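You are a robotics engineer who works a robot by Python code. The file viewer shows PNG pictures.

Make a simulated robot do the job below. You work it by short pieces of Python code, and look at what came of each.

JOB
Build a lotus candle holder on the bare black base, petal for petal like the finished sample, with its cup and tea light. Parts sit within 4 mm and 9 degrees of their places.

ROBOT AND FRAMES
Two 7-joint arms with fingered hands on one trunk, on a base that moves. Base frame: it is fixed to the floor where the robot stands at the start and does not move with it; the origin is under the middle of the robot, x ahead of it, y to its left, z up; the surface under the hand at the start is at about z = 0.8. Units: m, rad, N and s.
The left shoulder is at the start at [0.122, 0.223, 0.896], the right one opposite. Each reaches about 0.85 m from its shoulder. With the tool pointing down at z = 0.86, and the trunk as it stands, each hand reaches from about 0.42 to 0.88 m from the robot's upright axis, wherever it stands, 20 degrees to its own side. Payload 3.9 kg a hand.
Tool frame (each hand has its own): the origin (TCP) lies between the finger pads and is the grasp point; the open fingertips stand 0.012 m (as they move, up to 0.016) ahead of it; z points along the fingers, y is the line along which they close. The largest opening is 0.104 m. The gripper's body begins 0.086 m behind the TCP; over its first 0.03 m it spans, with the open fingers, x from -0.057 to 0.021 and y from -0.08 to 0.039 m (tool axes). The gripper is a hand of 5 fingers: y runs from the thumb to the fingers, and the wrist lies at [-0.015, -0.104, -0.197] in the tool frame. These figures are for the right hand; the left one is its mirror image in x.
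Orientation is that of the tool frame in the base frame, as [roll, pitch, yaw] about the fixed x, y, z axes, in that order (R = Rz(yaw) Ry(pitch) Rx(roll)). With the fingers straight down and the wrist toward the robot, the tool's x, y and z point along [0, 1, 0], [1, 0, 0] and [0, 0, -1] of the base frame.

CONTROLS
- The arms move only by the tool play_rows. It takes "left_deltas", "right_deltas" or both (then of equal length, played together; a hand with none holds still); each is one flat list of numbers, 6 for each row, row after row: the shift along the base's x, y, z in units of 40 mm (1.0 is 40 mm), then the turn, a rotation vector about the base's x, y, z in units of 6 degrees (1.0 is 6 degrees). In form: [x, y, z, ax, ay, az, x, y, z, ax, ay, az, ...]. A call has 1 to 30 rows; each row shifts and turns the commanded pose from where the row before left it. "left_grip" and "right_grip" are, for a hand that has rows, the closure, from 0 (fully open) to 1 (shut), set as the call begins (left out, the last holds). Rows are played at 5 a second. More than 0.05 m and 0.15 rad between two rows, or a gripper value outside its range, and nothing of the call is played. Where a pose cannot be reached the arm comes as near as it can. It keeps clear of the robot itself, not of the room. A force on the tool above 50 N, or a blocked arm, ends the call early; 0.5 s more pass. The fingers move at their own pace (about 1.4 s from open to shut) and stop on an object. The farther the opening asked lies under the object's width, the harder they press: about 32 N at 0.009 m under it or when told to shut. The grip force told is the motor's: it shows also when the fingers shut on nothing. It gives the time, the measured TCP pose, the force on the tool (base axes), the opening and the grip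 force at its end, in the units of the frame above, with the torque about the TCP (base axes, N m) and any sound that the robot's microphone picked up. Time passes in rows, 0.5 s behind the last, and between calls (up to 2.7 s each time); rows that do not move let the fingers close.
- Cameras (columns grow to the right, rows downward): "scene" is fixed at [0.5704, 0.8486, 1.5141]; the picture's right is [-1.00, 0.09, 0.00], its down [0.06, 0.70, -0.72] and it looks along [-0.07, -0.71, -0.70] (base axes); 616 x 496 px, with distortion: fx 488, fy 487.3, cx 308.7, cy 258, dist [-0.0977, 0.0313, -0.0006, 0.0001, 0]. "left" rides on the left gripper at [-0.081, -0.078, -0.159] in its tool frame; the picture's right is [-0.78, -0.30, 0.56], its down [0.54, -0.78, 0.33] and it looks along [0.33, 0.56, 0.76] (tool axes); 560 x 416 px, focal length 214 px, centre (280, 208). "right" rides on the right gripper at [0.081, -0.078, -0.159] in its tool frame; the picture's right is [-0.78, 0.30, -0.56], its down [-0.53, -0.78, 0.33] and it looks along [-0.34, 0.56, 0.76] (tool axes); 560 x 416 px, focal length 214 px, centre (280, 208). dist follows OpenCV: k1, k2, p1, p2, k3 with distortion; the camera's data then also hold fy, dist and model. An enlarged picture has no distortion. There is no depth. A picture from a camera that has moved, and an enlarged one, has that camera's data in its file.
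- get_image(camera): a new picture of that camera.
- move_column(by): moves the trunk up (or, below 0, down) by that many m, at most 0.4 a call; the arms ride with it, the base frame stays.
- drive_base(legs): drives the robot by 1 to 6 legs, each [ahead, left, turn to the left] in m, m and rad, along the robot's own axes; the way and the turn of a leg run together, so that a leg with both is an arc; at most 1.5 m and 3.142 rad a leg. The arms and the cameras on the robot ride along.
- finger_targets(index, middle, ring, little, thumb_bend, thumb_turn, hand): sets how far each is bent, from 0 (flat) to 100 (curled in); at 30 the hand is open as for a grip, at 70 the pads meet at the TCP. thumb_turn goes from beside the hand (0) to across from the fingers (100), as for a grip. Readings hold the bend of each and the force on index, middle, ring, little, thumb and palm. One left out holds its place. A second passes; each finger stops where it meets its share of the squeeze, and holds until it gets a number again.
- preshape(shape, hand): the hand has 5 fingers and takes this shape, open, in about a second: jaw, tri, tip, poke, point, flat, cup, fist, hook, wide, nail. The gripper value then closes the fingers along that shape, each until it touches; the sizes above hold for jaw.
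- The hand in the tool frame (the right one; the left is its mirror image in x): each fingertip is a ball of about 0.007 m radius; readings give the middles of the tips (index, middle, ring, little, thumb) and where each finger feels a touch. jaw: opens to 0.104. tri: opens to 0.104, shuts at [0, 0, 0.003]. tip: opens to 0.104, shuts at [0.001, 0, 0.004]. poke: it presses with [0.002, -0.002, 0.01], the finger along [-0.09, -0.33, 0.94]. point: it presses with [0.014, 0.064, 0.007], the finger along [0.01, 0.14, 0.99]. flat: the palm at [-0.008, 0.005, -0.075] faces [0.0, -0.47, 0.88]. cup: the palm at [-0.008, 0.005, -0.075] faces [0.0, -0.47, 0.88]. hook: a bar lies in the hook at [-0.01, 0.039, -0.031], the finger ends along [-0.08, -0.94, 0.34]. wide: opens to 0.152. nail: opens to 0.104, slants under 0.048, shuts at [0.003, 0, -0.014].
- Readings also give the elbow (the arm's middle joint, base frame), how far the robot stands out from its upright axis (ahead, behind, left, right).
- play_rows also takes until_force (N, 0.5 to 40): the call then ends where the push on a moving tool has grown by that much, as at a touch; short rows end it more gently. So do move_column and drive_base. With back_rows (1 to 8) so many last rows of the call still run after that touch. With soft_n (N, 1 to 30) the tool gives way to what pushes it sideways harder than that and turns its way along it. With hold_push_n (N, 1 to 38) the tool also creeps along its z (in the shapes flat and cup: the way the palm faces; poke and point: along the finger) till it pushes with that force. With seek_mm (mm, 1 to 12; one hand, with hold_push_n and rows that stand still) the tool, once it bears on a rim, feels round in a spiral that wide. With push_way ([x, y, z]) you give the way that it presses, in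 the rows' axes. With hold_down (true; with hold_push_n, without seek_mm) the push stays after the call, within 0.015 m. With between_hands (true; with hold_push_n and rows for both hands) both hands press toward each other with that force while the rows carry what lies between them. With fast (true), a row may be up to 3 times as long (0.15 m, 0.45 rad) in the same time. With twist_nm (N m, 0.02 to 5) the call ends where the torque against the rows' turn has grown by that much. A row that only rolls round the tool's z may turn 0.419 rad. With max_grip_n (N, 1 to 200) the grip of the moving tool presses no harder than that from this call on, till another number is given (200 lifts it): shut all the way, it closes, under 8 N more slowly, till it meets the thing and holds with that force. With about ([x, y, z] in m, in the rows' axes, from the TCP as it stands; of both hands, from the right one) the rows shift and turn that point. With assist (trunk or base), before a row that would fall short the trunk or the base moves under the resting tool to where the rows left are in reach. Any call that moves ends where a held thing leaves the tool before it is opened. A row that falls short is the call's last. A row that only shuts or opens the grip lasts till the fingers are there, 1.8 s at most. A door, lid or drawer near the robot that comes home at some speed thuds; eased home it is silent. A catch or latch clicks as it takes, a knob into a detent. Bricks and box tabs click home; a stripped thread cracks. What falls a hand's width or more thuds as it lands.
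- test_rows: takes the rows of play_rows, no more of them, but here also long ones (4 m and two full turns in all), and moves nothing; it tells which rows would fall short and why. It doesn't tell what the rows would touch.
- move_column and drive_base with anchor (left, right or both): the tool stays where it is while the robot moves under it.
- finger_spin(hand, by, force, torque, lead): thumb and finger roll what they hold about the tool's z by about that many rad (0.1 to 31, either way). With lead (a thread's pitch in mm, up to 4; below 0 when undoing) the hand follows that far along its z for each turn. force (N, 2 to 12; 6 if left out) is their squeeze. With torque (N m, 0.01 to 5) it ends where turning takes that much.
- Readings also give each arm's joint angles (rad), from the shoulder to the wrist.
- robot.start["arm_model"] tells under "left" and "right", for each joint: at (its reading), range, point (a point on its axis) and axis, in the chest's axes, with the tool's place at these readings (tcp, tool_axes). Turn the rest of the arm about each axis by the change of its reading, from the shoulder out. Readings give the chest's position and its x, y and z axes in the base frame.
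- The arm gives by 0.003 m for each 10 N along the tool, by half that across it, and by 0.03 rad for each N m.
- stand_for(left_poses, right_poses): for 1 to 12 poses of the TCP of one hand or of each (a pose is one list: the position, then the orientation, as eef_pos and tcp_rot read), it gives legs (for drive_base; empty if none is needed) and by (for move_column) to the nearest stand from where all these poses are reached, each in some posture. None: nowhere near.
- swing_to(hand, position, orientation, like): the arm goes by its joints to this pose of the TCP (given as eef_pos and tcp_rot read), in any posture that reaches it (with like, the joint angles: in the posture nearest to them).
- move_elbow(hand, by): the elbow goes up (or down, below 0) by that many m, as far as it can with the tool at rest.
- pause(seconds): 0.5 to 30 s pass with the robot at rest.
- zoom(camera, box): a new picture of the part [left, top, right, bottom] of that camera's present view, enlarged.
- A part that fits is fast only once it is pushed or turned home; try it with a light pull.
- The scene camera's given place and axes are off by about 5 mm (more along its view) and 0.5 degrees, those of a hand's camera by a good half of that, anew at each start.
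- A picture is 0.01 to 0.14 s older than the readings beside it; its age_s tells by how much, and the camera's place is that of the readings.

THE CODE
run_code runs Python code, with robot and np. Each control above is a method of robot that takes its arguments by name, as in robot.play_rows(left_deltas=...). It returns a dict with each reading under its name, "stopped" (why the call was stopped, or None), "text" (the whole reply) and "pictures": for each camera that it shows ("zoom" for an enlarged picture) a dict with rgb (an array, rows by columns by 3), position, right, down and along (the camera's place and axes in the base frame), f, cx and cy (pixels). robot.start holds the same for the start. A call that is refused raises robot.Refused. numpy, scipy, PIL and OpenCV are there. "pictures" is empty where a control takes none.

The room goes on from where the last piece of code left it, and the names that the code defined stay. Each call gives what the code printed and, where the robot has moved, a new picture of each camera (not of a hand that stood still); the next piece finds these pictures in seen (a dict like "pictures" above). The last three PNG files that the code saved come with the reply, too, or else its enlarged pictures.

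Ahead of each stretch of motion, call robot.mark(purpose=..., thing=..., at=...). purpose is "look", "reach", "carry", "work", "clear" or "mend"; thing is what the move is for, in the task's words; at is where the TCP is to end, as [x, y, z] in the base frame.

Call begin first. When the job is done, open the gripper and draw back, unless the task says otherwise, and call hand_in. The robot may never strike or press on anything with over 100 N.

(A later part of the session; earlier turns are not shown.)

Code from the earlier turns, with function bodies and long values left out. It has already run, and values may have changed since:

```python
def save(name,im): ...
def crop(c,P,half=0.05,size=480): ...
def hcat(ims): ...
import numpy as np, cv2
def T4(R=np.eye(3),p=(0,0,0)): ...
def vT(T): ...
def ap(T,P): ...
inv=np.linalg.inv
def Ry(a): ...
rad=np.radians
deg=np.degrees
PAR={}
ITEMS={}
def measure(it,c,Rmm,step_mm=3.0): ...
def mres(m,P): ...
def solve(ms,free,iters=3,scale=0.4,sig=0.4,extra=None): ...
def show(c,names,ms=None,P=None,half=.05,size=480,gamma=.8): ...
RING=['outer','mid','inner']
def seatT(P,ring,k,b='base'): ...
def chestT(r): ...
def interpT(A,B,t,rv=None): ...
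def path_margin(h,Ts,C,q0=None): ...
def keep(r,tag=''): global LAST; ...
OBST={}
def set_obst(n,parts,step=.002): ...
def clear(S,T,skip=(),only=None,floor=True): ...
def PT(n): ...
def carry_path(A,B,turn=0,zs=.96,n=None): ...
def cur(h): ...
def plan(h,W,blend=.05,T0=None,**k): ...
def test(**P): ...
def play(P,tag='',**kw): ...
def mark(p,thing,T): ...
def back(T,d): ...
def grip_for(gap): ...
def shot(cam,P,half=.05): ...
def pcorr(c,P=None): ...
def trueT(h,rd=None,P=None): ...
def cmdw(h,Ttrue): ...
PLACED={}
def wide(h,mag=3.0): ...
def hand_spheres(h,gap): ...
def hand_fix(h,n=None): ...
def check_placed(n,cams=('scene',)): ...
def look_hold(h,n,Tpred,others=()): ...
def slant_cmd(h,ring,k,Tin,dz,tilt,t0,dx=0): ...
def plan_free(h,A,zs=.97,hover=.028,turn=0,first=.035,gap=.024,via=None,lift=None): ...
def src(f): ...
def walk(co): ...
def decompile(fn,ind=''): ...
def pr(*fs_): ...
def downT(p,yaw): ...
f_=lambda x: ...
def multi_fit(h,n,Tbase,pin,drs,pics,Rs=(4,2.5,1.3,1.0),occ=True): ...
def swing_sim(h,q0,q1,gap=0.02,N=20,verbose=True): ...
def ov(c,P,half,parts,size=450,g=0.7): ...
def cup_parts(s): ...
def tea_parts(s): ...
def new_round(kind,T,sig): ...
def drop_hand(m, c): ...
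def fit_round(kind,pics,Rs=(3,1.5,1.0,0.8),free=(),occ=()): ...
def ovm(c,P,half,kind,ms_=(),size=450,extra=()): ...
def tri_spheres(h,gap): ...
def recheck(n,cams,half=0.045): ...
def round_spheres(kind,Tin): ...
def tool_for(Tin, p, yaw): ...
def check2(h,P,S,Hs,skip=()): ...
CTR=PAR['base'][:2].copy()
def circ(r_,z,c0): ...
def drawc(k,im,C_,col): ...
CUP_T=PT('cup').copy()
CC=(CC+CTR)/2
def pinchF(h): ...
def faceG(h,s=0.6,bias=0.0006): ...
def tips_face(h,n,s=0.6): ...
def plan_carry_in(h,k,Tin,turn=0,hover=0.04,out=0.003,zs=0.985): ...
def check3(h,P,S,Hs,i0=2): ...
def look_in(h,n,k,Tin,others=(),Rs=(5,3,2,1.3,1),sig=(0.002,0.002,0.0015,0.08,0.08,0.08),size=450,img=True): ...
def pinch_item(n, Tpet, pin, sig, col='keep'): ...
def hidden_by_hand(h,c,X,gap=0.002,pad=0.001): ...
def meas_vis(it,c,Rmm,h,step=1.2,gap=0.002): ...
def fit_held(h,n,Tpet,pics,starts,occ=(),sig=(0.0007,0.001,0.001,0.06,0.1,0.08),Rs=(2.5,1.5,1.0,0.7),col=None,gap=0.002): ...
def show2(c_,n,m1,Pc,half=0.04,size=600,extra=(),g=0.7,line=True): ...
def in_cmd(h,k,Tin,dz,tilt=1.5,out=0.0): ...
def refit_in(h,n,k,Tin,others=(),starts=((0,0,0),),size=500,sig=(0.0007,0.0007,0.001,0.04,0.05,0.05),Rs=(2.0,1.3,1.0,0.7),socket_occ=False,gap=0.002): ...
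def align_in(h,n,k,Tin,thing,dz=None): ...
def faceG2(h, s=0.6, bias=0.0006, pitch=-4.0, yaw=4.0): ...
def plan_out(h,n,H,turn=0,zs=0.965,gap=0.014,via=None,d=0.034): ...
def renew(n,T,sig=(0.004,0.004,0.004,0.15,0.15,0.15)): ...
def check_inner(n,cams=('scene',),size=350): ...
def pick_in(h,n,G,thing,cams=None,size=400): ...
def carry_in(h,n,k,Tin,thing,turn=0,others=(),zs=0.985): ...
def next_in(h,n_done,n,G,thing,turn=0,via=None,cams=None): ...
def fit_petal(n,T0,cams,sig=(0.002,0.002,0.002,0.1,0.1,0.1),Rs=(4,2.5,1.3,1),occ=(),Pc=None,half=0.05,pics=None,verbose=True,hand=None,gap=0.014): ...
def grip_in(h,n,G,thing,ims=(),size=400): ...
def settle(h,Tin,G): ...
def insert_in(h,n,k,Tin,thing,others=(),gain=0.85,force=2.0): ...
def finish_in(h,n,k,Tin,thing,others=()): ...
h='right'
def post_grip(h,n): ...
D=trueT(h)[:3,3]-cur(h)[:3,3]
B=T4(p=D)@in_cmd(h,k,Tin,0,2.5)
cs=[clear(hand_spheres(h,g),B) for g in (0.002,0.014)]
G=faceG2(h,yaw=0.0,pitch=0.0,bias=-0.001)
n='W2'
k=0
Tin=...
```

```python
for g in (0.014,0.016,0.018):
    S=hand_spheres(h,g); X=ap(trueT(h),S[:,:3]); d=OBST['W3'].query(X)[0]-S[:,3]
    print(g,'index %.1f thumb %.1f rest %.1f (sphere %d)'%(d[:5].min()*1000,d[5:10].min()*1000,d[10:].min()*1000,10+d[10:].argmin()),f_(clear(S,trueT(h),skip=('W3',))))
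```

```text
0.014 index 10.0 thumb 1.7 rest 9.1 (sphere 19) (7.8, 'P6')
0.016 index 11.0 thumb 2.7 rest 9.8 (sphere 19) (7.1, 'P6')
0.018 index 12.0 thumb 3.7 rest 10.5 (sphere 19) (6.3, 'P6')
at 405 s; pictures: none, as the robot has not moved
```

```python
def plan_out(h,n,H,turn=0,zs=0.965,gap=0.016,via=None,d=0.034):
    Tp=PT(n); a=PAR['sh_inner'][3]; dv=Tp[:3,:3]@np.array([np.sin(a+0.03),0,np.cos(a+0.03)]); nv=Tp[:3,:3]@np.array([np.cos(a),0,-np.sin(a)])
    S=hand_spheres(h,gap); dd=OBST[n].query(ap(trueT(h),S[:10,:3]))[0]-S[:10,3]
    shf=-nv*np.clip((dd[:5].min()-dd[5:].min())/2-0.002,0,0.002)
    c0=cur(h); a0=T4(p=shf)@c0; a1=T4(p=dv*d)@a0
    Wp,dy=carry_path(a1,H,turn,zs=zs); Wp=Wp[1:-1]; n_=len(Wp)
    pa=a1[:3,3]+dv*0.02; pb=H[:3,3]-H[:3,2]*0.02
    for i,w in enumerate(Wp):
        t=i/(n_-1); w[:3,3]=pa*(1-t)+pb*t; w[2,3]+=4*t*(1-t)*max(0.0,zs-(pa[2]+pb[2])/2)
        if via is not None: w[:3,3]+=4*t*(1-t)*np.array(via)
    P=[c0,a0]+plan(h,[a1]+Wp+[H],blend=[0.008]+[0.035]*n_,v=0.042,w=0.145,T0=a0)
    D=trueT(h)[:3,3]-c0[:3,3]
    Dd=[T4(p=D)@interpT(a,b,t) for a,b in zip(P[1:-1],P[2:]) for t in (0.33,0.66,1)]
    c=[clear(S,T) for T in Dd]
    print('yaw turn %.0f rows %d'%(deg(dy),len(P)),'first',[f_(x) for x in c[:9:2]],'later',f_(min(c[9:])),'margin %.2f'%path_margin(h,P[1:],chestT(LAST),np.array(LAST[h+'_joint angles'])))
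    return P,min(c)[0]
def next_in(h,n_done,n,G,thing,turn=0,via=None,cams=None):
    A=cmdw(h,PT(n)@G); H=back(A,0.042)
    P,cl=plan_out(h,n_done,H,turn=turn,via=via)
    t2=test(**{h:(P[2:]+[A])[:30]}); print(t2[:40])
    if cl<0.002 or not t2.startswith('every'): print('NOT PLAYED'); return False
    mark('reach',thing,H)
    r=play({h:P},'release+go',**{h+'_grip':grip_for(0.016)}); print(r['time_s'])
    hand_fix(h); T0=PT(n).copy()
    pics,m1=fit_petal(n,T0,cams or (h,),sig=(0.001,0.002,0.0003,0.02,0.03,0.02),Rs=(3,2,1.2,1))
    set_obst(n,ITEMS[n]['fn'](PAR),0.0015)
    save('a.png',hcat([show(c_,[n],m1,size=400,half=0.04) for c_ in pics]))
    return bool(m1) and len(m1[0]['I'])>20 and np.median(abs(mres(m1[0],PAR)))<0.25 and np.linalg.norm(PT(n)[:3,3]-T0[:3,3])<0.002
if next_in(h,'W3',n,G,'white petal',cams=(h,)):
    Tin=pick_in(h,n,G,'white petal')
    if Tin is not None: Tin=post_grip(h,n)
```

```text
yaw turn -114 rows 20 first [(4.8, 'W3'), (5.0, 'W3'), (10.3, 'W3'), (20.8, 'W3'), (25.6, 'W3')] later (19.7, 'W2') margin 0.57
every row is in reach
right fingertips a
release+go right at [ 0.644  -0.0366  0.903 ] err [ 1.6  0.1 -0. ] mm [-0.4 -0.2  0.3] deg F [-0.1, -0.4, -0.2] w 0.0161 gf 0.0 ff [0. 0.] q [ 1.83  0.78 -1.89  1.55  1.45 -1.18  0.89]
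    right joints allow a turn about the tool's z of: [1.92, -1.745] / stops so far: 1
411.1
hand right res 0.10 n 570 off [-1.2 -0.7 -0.3] sd [0.04 0.08 0.11] []
W2 change [ 1.1 -0.3 -0. ] [-0.1 -2.3  0.7] [('right', 69, 0.2)] sd [0.16 0.23 0.3 ] [0.3 0.2 0.6]
7 (4.5, 'W2') every row is in reach
right fingertips a
descend right at [ 0.6271 -0.0403  0.8608] err [-2.1 -1.4 -1.5] mm [0.3 0.3 0. ] deg F [0.0, 0.5, 0.3] w 0.0161 gf 0.0 ff [0. 0.] q [ 1.76  0.82 -1.93  1.64  1.33 -1.08  0.99]
    right joints allow a turn about the tool's z of: [2.094, -2.094] / stops so far: 1
413.4
hand right res 0.12 n 402 off [ 0.3  0.2 -1.2] sd [0.04 0.07 0.1 ] []
W2 change [-0.7 -0.1 -0. ] [-0.3  1.7 -0.2] [('right', 66, 0.13)] sd [0.15 0.25 0.3 ] [0.3 0.2 0.8]
tips [[0.0, 14.7, 0.5], [0.3, -15.6, 2.4]]
grip right at [ 0.6282 -0.0402  0.8615] err [-1.2  0.1  0.1] mm [ 0.3 -0.2  0.1] deg F [-0.4, 1.1, -0.7] w 0.0000 gf 4.5 ff [5.  5.3] q [ 1.76  0.8  -1.93  1.61  1.36 -1.1   0.96]
    right joints allow a turn about the tool's z of: [2.094, -1.92] / stops so far: 1
414.7 [[0.0016, 0.0009, 0.004], None, None, None, [-0.0002, -0.0025, 0.0026]] [5.0, 0.0, 0.1, 0.0, 5.3, 0.1]
hand right res 0.11 n 361 off [-0.1  1.6 -0.7] sd [0.04 0.07 0.11] []
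W2 change [-0.2  0.2 -0. ] [ 0.5  0.7 -1.1] [('right', 62, 0.06)] sd [0.14 0.24 0.3 ] [0.3 0.2 0.7]
tips [[1.2, 7.6, 1.2], [-0.2, -5.8, -0.1]]
[(44, 0), (32, -3), (24, -1.5), (21, -4.5)] [[1.2, 7.6, 1.2], [-0.2, -5.8, -0.1]] tilt 2.4
at 415 s; pictures: scene, right, a.png
```

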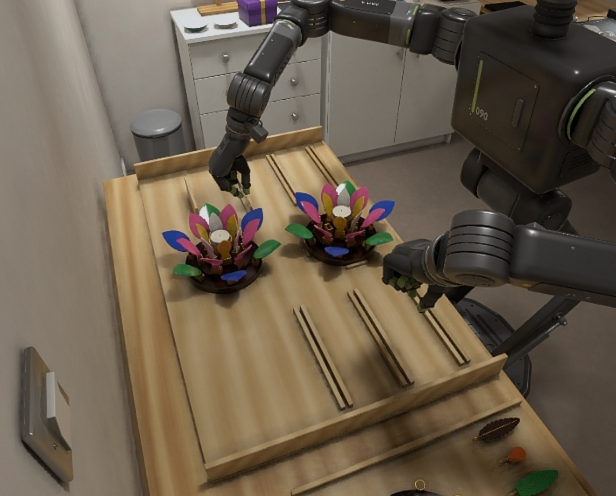

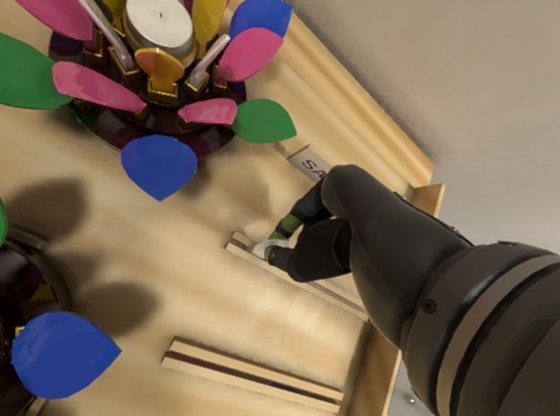

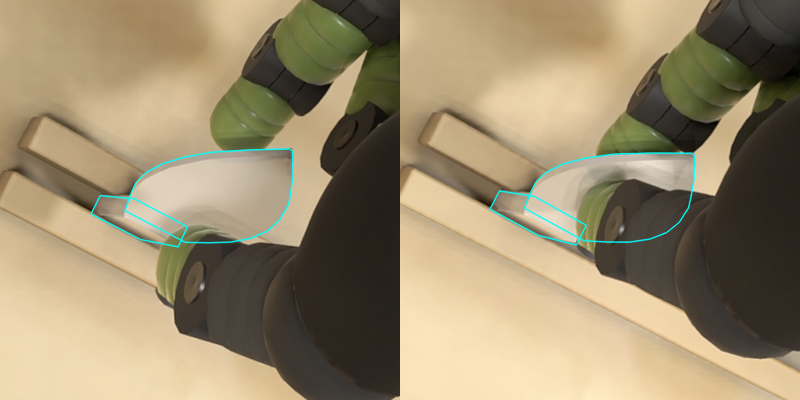

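```python
Tin=settle(h,Tin,faceG2(h,yaw=1.0,pitch=-1.5,bias=0))
Tin,v=carry_in(h,n,k,Tin,'white petal',others=('left',))
```

```text
yaw turn -2
rows 13 hand (31.5, 'rails') held (8.8, 'tea') margin 0.50
every row is in reach
right fingertips at the last pose, as now bent (base frame): [[0.472, 0.1, 0.895], [0.479, 0.093, 0.95], [0.481, 0.076, 0.96], [0.484, 0.066, 0.966], [0.459, 0.096, 0.9]]
carry right at [0.4668 0.0958 0.9412] err [ 1.3 -1.3  0.9] mm [-0.1 -0.  -0.2] deg F [0.6, -0.7, 0.8] w 0.0000 gf 5.3 ff [5.5 5.4] q [ 1.94  0.5  -1.86  2.01  1.37 -1.36  1.65]
    right joints allow a turn about the tool's z of: [2.269, -4.014] / stops so far: 1
418.4 [[0.0006, 0.0013, 0.0045], None, None, None, [-0.0002, -0.0033, 0.0045]]
hand right res 0.18 n 1163 off [ 0.7  0.3 -0.1] sd [0.04 0.03 0.07] []
hand left res 0.23 n 796 off [ 0.4 -1.3 -0.3] sd [0.14 0.15 0.23] []
  score 120 (0, 3, -5) [-0.6  0.2  0.2] [ 0.1  0.9 -1.1] [('right', 64, 0.11), ('scene', 105, 0.26), ('left', 99, 0.18)]
  score 119 (0, 0, -6) [-0.6  0.2  0.2] [ 0.1  0.9 -1.2] [('right', 64, 0.11), ('scene', 105, 0.29), ('left', 99, 0.17)]
  score 118 (3, 0, 0) [-0.5  0.2  0.2] [ 0.2  0.9 -1. ] [('right', 64, 0.12), ('scene', 105, 0.26), ('left', 99, 0.18)]
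W2 vs seat: pos (out,side,up) [ 1.32 -0.33 41.12] mm rot [ 0.1  0.8 -1.2] deg
tips [[0.7, 6.6, 0.3], [-0.3, -5.7, 0.1]]
at 418 s; pictures: scene, right, a.png
```

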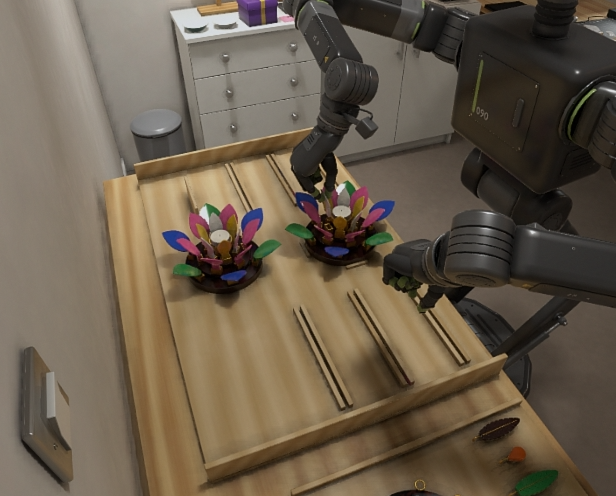

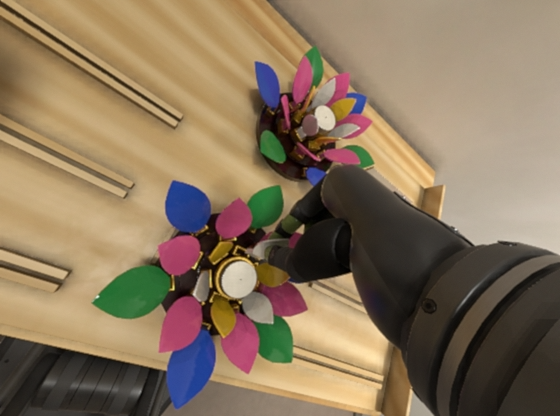

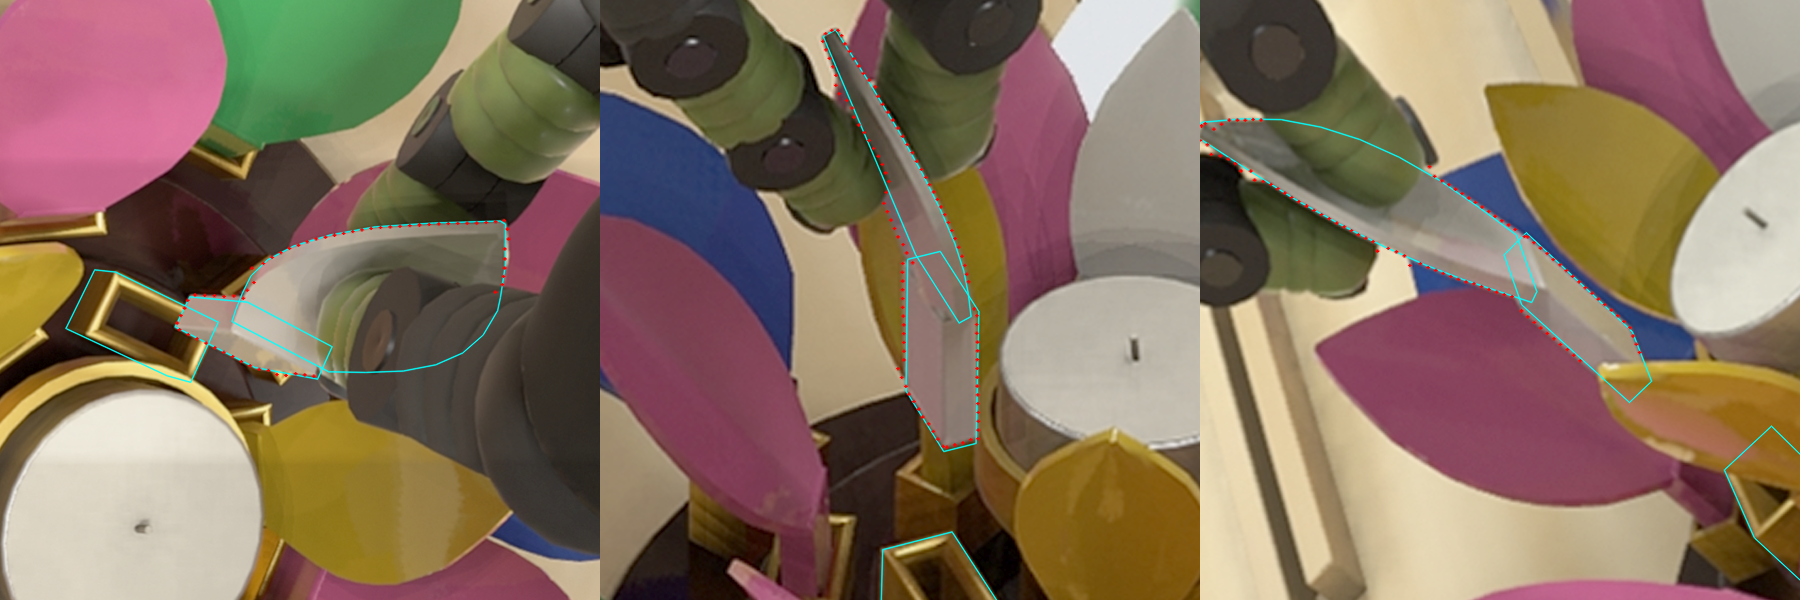

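```python
D=trueT(h)[:3,3]-cur(h)[:3,3]
B=T4(p=D)@in_cmd(h,k,Tin,0,2.5)
cs=[clear(hand_spheres(h,g),B) for g in (0.002,0.016)]; print([f_(x) for x in cs])
both=wide('right',3.0); save('both.png',(255*((both['rgb']/255.)**0.8)).astype(np.uint8)[100:1250,250:1200])
if min(cs)[0]>0.002:
    Tin,v=finish_in(h,n,k,Tin,'white petal',others=('left',))
```

```text
[(9.0, 'tea'), (6.0, 'tea')]
rows 6 hand (20.5, 'tea') held (4.0, 'base') every row is in reach
right fingertips at the last pose, as 
align right at [0.4652 0.098  0.9138] err [-0.6  1.8 -1.3] mm [-0.5  0.3  0. ] deg F [-0.6, 0.7, -0.2] w 0.0000 gf 5.1 ff [5.5 5.4] q [ 1.89  0.48 -1.88  2.    1.32 -1.34  1.64]
    right joints allow a turn about the tool's z of: [2.269, -4.014] / stops so far: 1
hand right res 0.17 n 1140 off [-0.9  0.2 -2. ] sd [0.03 0.03 0.06] []
hand left res 0.24 n 773 off [0.2 0.3 0.7] sd [0.14 0.15 0.23] []
  score 109 (0, 0, 0) [ 0.  -0.1  0.2] [0.2 0.1 0.2] [('right', 64, 0.11), ('scene', 99, 0.26), ('left', 69, 0.22)]
W2 vs seat: pos (out,side,up) [-0.25  0.05 16.07] mm rot [-0.2  2.   0.2] deg
tips [[0.7, 6.7, 0.5], [-0.2, -5.6, 0.4]]
STOPPED insert stopped in row 8 (right hand): the force on the tool changed by as much as was asked; the commanded pose now lies on the row's line, as far along as the tool got
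insert right at [0.4663 0.0983 0.8993] err [0.5 0.5 2.4] mm [ 0.3 -0.6 -0.3] deg F [-1.2, 0.1, 0.3] w 0.0000 gf 5.0 ff [4.9 6.2] q [ 1.89  0.48 -1.92  2.    1.3  -1.31  1.66]
    right joints allow a turn about the tool's z of: [2.269, -3.84] / stops so far: 1 / stopped in row 8 (right hand): the force on the tool changed by as much as was asked; the commanded pose now lies on the row's line, as far along as the tool got
422.4 [[0.001, 0.0011, 0.0042], None, None, None, [0.0, -0.0029, 0.0037]]
hand right res 0.16 n 1137 off [-0.9  0.7 -0.3] sd [0.03 0.03 0.06] []
hand left res 0.24 n 764 off [0.1 0.3 0.6] sd [0.14 0.15 0.23] []
  score 108 (0, 0, 0) [0.  0.1 0. ] [1.  0.5 1.6] [('right', 58, 0.11), ('scene', 85, 0.18), ('left', 59, 0.11)]
  score 105 (0, 1.5, 0) [-0.1  0.   0. ] [0.4 0.8 1. ] [('right', 58, 0.09), ('scene', 89, 0.24), ('left', 57, 0.12)]
  score 101 (0, -1.5, 0) [ 0.2  0.  -0. ] [ 0.9 -0.2  2.6] [('right', 57, 0.08), ('scene', 84, 0.24), ('left', 62, 0.15)]
W2 vs seat: pos (out,side,up) [ 0.49  1.1  -0.12] mm rot [1.1 2.4 1.3] deg
tips [[0.4, 6.6, 0.4], [0.7, -7.3, 1.2]]
placed
at 422 s; pictures: scene, right, both.png, a.png
```

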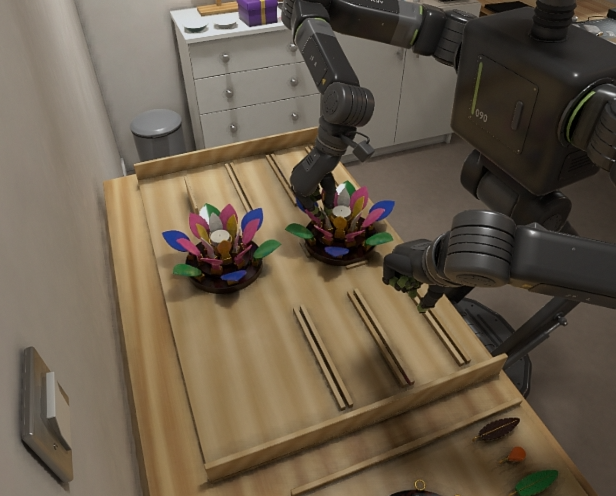

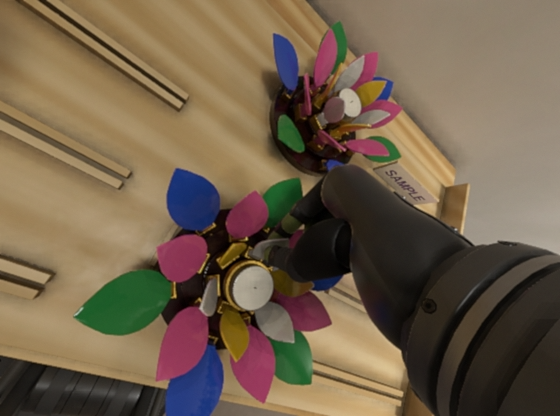

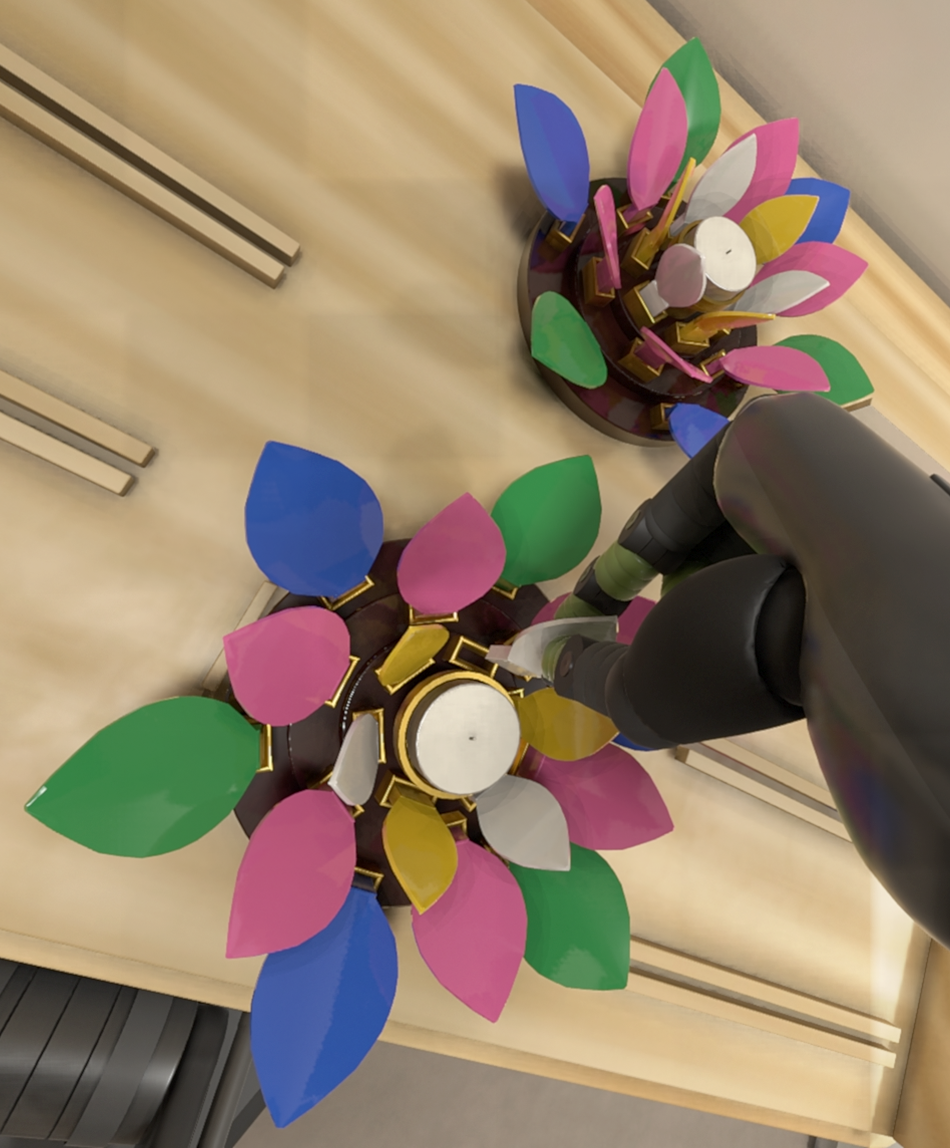

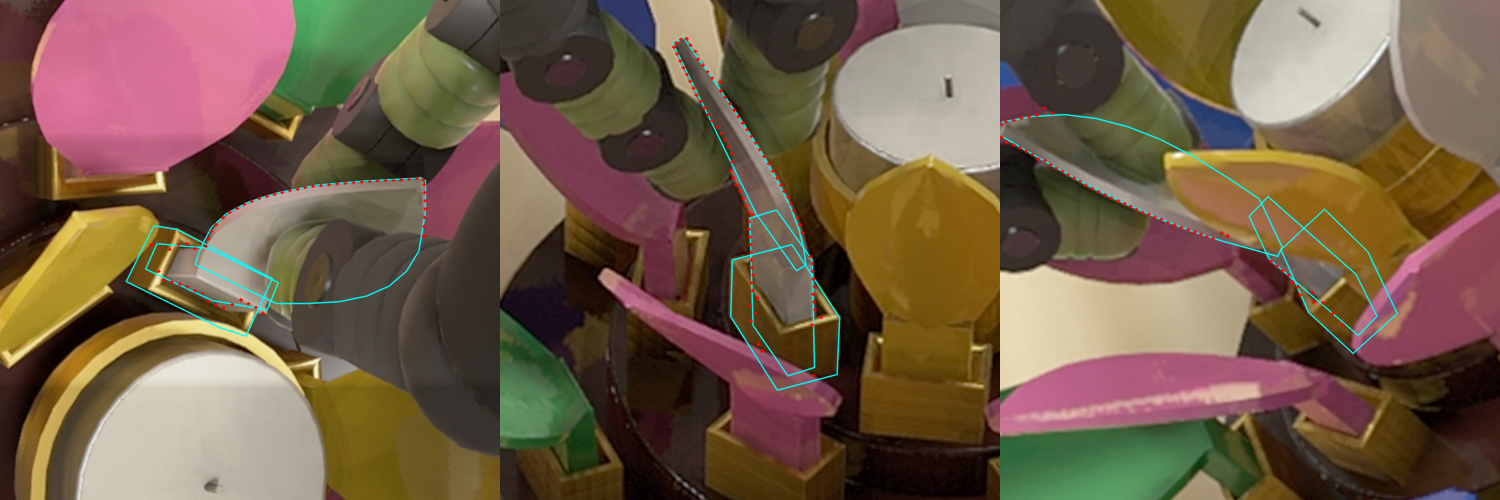

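```python
Hp=cur(h); Hp[:3,3]=[0.49,-0.10,1.0]
P,cl=plan_out(h,'W2',Hp,zs=0.99)
t2=test(right=P); print(t2[:40])
if cl>0.002 and t2.startswith('every'):
    mark('clear','white petal',Hp)
    r=play({h:P},'release+park',right_grip=grip_for(0.016)); print(r['time_s'])
hand_fix('right'); hand_fix('left')
Pf=np.r_[CTR,0.87]
FP=[shot(c_,Pf,0.135) for c_ in ('scene','right','left')]
allv={}
for x,(ring_,k_) in sorted(PLACED.items(),key=lambda t:(RING.index(t[1][0]),t[1][1])):
    T0=seatT(PAR,ring_,k_)@T4(p=(0,0,0.005))@T4(Ry(rad(3)))@T4(p=(0,0,-0.005))
    renew(x,T0,(0.0007,0.0007,0.003,0.04,0.05,0.04)); it=ITEMS[x]; it['col0']=it['col']
    if ring_=='inner': it['col']=None
    it['occ']=[y for y in PLACED if y!=x]+['cup','tea']; it['sel']=lambda I,J:(I>=8)&(J>=8)
    for Rmm in ((2.5,1.5,1.0,0.8) if ring_=='inner' else (4,2.5,1.5,1.0)):
        m1=[m for m in (measure(it,c_,Rmm,1.5) for c_ in FP if c_ is not None) if m and len(m['I'])>=6]
        if m1: solve(m1,[it['name']],3,scale=Rmm/4,extra=[])
    d=inv(seatT(PAR,ring_,k_))@PT(x); v=vT(d); com=np.array([0.012,0,0.035]); allv[x]=v
    print(ring_,k_,x,(v[:3]*1000).round(1),deg(v[3:]).round(1),'mid-part shift %.1f'%(np.linalg.norm(ap(d,com)-com)*1000),[(m['c']['name'][0],len(m['I']),round(float(np.median(abs(mres(m,PAR)))),2)) for m in m1])
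ims=[]
for c_ in FP:
    k2=crop(pcorr(c_),Pf,0.13,620); im=(255*((k2['rgb']/255.)**0.75)).astype(np.uint8); ims.append(im)
save('a.png',hcat(ims))
```

```text
yaw turn 0 rows 11 first [(5.3, 'W2'), (5.5, 'W2'), (9.4, 'W2'), (25.4, 'W2'), (43.5, 'P3')] later (46.8, 'Y3') margin 0.30
every row is in reach
right fingertips a
release+park right at [ 0.4899 -0.1012  1.0002] err [-0.1 -1.2  0.2] mm [-0.   0.6 -0. ] deg F [1.3, 0.0, 1.0] w 0.0167 gf 0.0 ff [0.1 0.1] q [ 2.12  1.16 -1.83  2.22  1.5  -1.47  1.14]
    right joints allow a turn about the tool's z of: [2.269, -3.665] / stops so far: 1
426.4
hand right res 0.22 n 1055 off [-0.1  0.1 -0.2] sd [0.09 0.08 0.16] []
hand left res 0.25 n 839 off [ 0.2 -0.1  1. ] sd [0.14 0.15 0.23] []
outer 0 G3 [-0.3  0.2 -0. ] [ 0.1  3.8 -0.4] mid-part shift 2.2 [('s', 76, 0.08), ('r', 95, 0.11), ('l', 70, 0.08)]
outer 1 B2 [-0.4 -0.1  0.1] [-0.   4.  -0.3] mid-part shift 2.2 [('s', 56, 0.1), ('r', 46, 0.06), ('l', 61, 0.14)]
outer 2 G2 [-0.8 -0.2 -0.3] [-0.3  4.1  0.6] mid-part shift 2.1 [('s', 66, 0.08), ('l', 51, 0.14)]
outer 3 B1 [-0.2 -0.2 -0.1] [-0.2  3.7  0.1] mid-part shift 2.2 [('s', 89, 0.05), ('r', 45, 0.1), ('l', 100, 0.08)]
outer 4 G1 [-0.4 -0.2 -0. ] [0.4 3.8 0.1] mid-part shift 2.1 [('s', 26, 0.05), ('r', 102, 0.15), ('l', 38, 0.07)]
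outer 5 B3 [-0.5 -0.   0.1] [ 0.   3.9 -0.1] mid-part shift 2.1 [('s', 84, 0.06), ('r', 100, 0.07), ('l', 25, 0.06)]
mid 0 P5 [-0.4  0.2 -0. ] [-0.3  4.  -0.1] mid-part shift 2.2 [('s', 38, 0.35), ('r', 94, 0.06), ('l', 70, 0.1)]
mid 1 P6 [ 0.1 -0.2 -0.5] [ 0.   3.3 -0.6] mid-part shift 2.5 [('s', 40, 0.22), ('r', 14, 0.13), ('l', 46, 0.08)]
mid 2 P1 [-0.7 -0.6 -0.2] [-1.   4.   0.6] mid-part shift 2.0 [('s', 71, 0.09), ('r', 38, 0.13), ('l', 49, 0.39)]
mid 3 P2 [-0.5  0.2  0.1] [ 0.1  3.8 -0. ] mid-part shift 2.0 [('s', 69, 0.05), ('r', 81, 0.08), ('l', 73, 0.05)]
mid 4 P4 [-0.7  0.2  0.3] [ 0.2  4.1 -0.2] mid-part shift 1.9 [('s', 56, 0.08), ('r', 70, 0.04), ('l', 34, 0.09)]
mid 5 P3 [-0.6 -0.   0.1] [0.  3.9 0.1] mid-part shift 1.9 [('s', 78, 0.07), ('r', 76, 0.11), ('l', 84, 0.1)]
inner 0 W2 [-0.8  0.1  0.1] [-0.   2.8  0.1] mid-part shift 1.1 [('s', 44, 0.24), ('r', 58, 0.07), ('l', 47, 0.09)]
inner 1 Y1 [-0.5 -0.1 -0.1] [0.2 2.5 0.6] mid-part shift 1.2 [('s', 45, 0.02), ('r', 80, 0.04), ('l', 51, 0.07)]
inner 2 W3 [-0.2 -0.3 -0.5] [-0.2  2.1 -1.5] mid-part shift 1.5 [('s', 46, 0.09), ('r', 55, 0.05), ('l', 56, 0.23)]
inner 3 Y2 [-0.7 -0.2 -0. ] [-0.   2.6 -0.3] mid-part shift 1.1 [('s', 50, 0.02), ('r', 62, 0.08), ('l', 61, 0.08)]
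inner 4 W1 [-0.9  0.3  0.1] [ 0.   2.9 -0.1] mid-part shift 1.1 [('s', 57, 0.04), ('r', 33, 0.07), ('l', 66, 0.06)]
inner 5 Y3 [-0.8  0.4 -0.1] [ 0.3  2.8 -0.2] mid-part shift 1.1 [('s', 61, 0.03), ('r', 30, 0.06), ('l', 63, 0.11)]
at 426 s; pictures: scene, right, a.png
```

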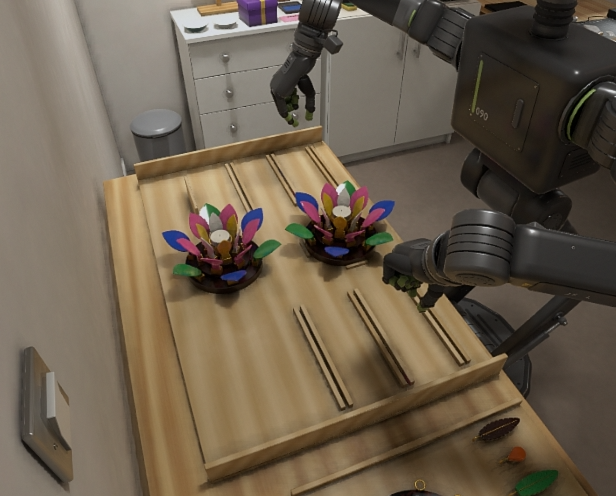

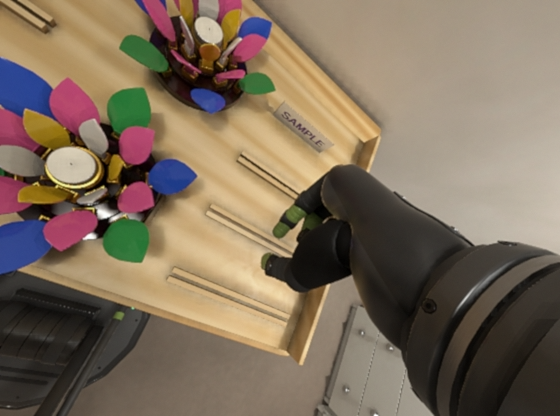

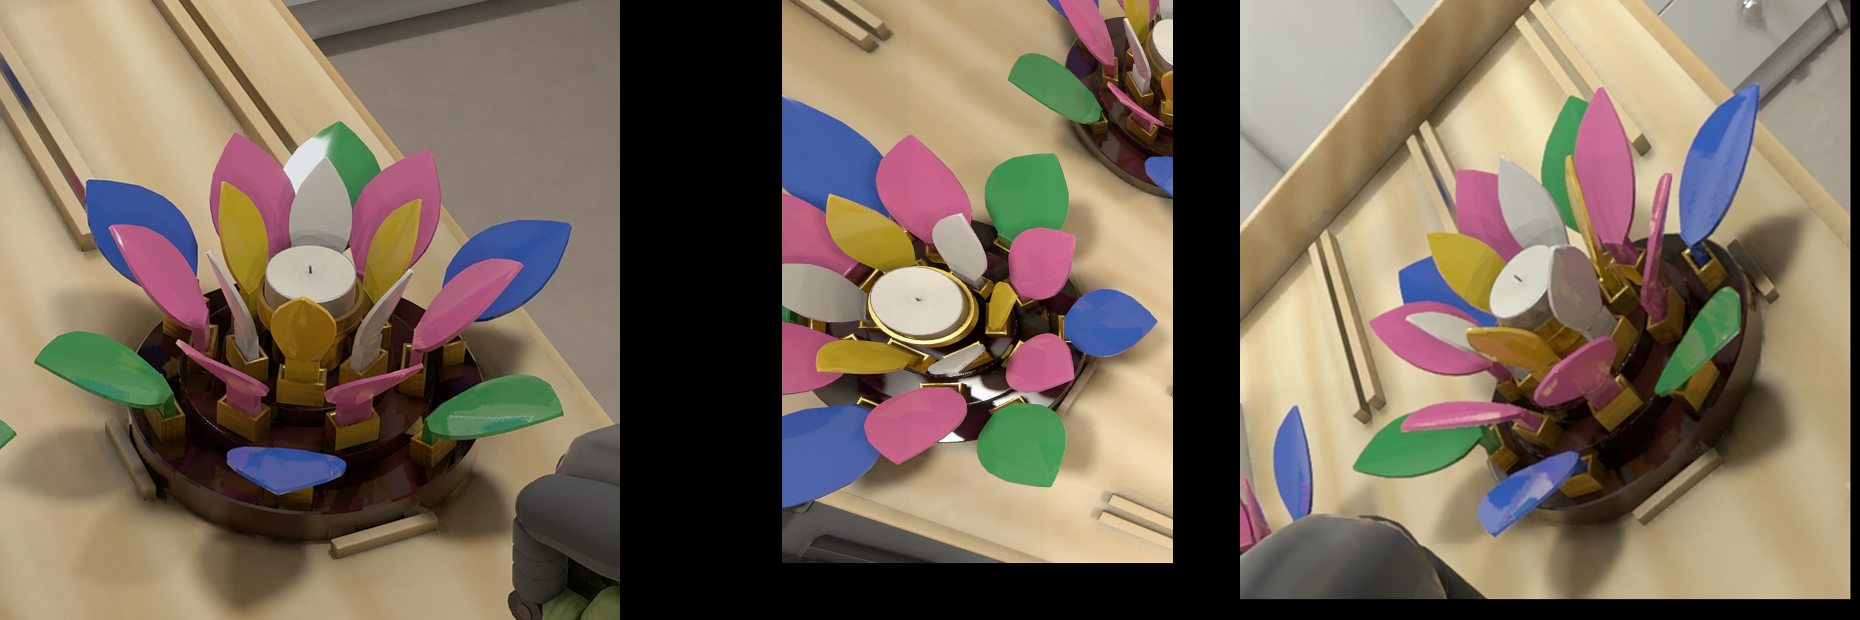

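```python
print(f_(clear(hand_spheres('left',0.104),cur('left'))),f_(clear(hand_spheres('right',0.104),cur('right'))))
mark('clear','lotus candle holder',cur('right'))
r=keep(robot.play_rows(left_deltas=[0.0]*6,right_deltas=[0.0]*6,left_grip=0.0,right_grip=0.0),'open'); print(r['left_width'],r['right_width'],r['time_s'])
hand_fix('right'); hand_fix('left')
Pc=np.r_[CTR,0.88]; pics=[shot(c_,Pc,0.04) for c_ in ('scene','right','left')]
new_round('tea',T4(p=np.r_[CC,0.874]),(0.001,0.001,0.002,0.03,0.03,1e-4)); ITEMS['tea']['sel']=lambda I,J:(I>=48)&(J>=48)
mt=fit_round('tea',pics,Rs=(2,1.3,1,0.8),occ=list(PLACED))
new_round('cup',CUP_T,(0.001,0.001,0.002,0.03,0.03,1e-4))
mc=fit_round('cup',pics,Rs=(1.5,1,0.8),occ=list(PLACED)+['tea']+['s_inner%d'%i for i in range(6)])
print('base centre',CTR)
ims=[]
for b_ in ('samp','base'):
    Pq=np.r_[PAR[b_][:2],0.865]; c_=shot('scene',Pq,0.135); k2=crop(pcorr(c_),Pq,0.13,700); ims.append((255*((k2['rgb']/255.)**0.75)).astype(np.uint8))
save('a.png',hcat(ims))
```

```text
(136.2, 'tray') (164.0, 'tray')
0.0973 0.0975 431.6
hand right res 0.10 n 1028 off [0.  0.4 0.1] sd [0.08 0.07 0.15] []
hand left res 0.13 n 776 off [ 0.3 -0.2  0.8] sd [0.13 0.14 0.21] []
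tea [('scene', 19, 0.03), ('right', 51, 0.15), ('left', 24, 0.03)] pos [0.4268 0.0857 0.8741] axis [-0.02  -0.001  1.   ] sd [0.12 0.11 0.18]
cup [('scene', 42, 0.09), ('right', 72, 0.06)] pos [0.4266 0.0866 0.847 ] axis [-0.001 -0.009  1.   ] sd [0.39 0.16 0.18]
base centre [0.4262 0.0863]
at 444 s; pictures: scene, right, left, a.png
```

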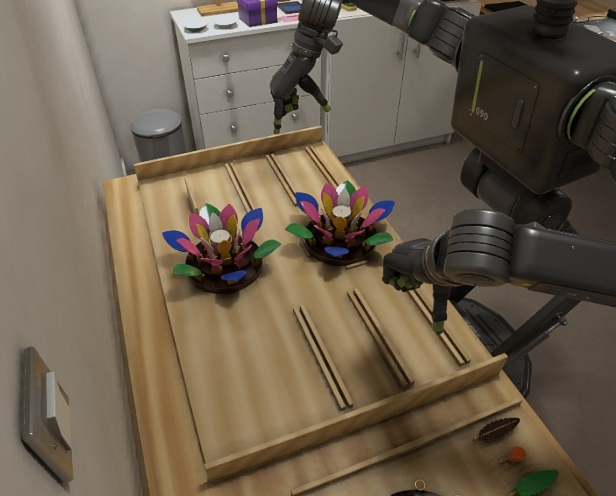

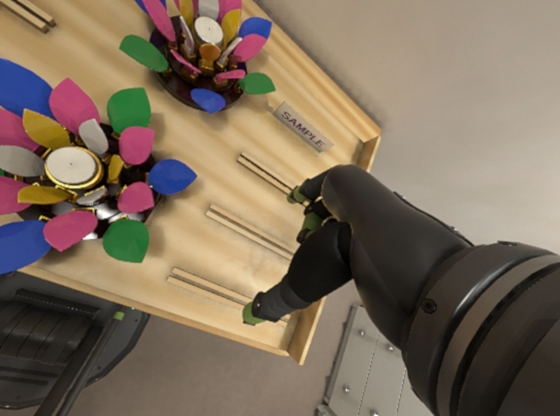

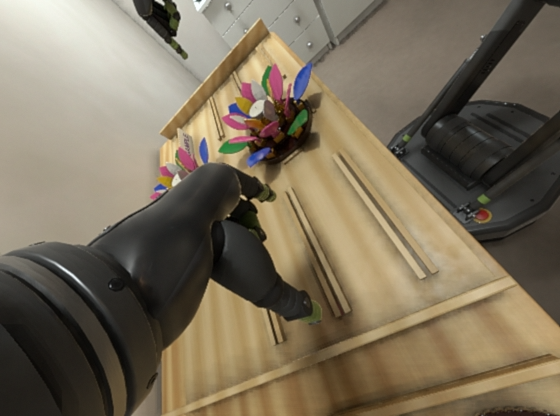

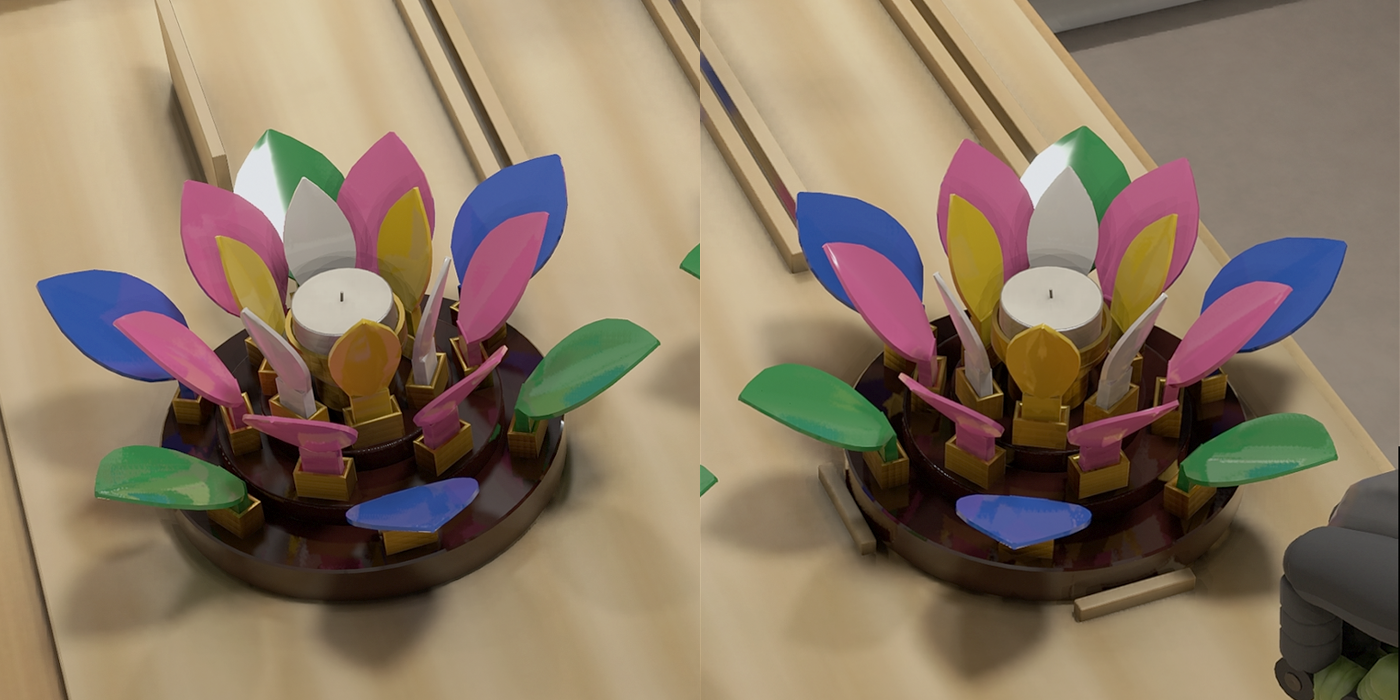

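Request:
hand_in()

```text
Handed in.
```

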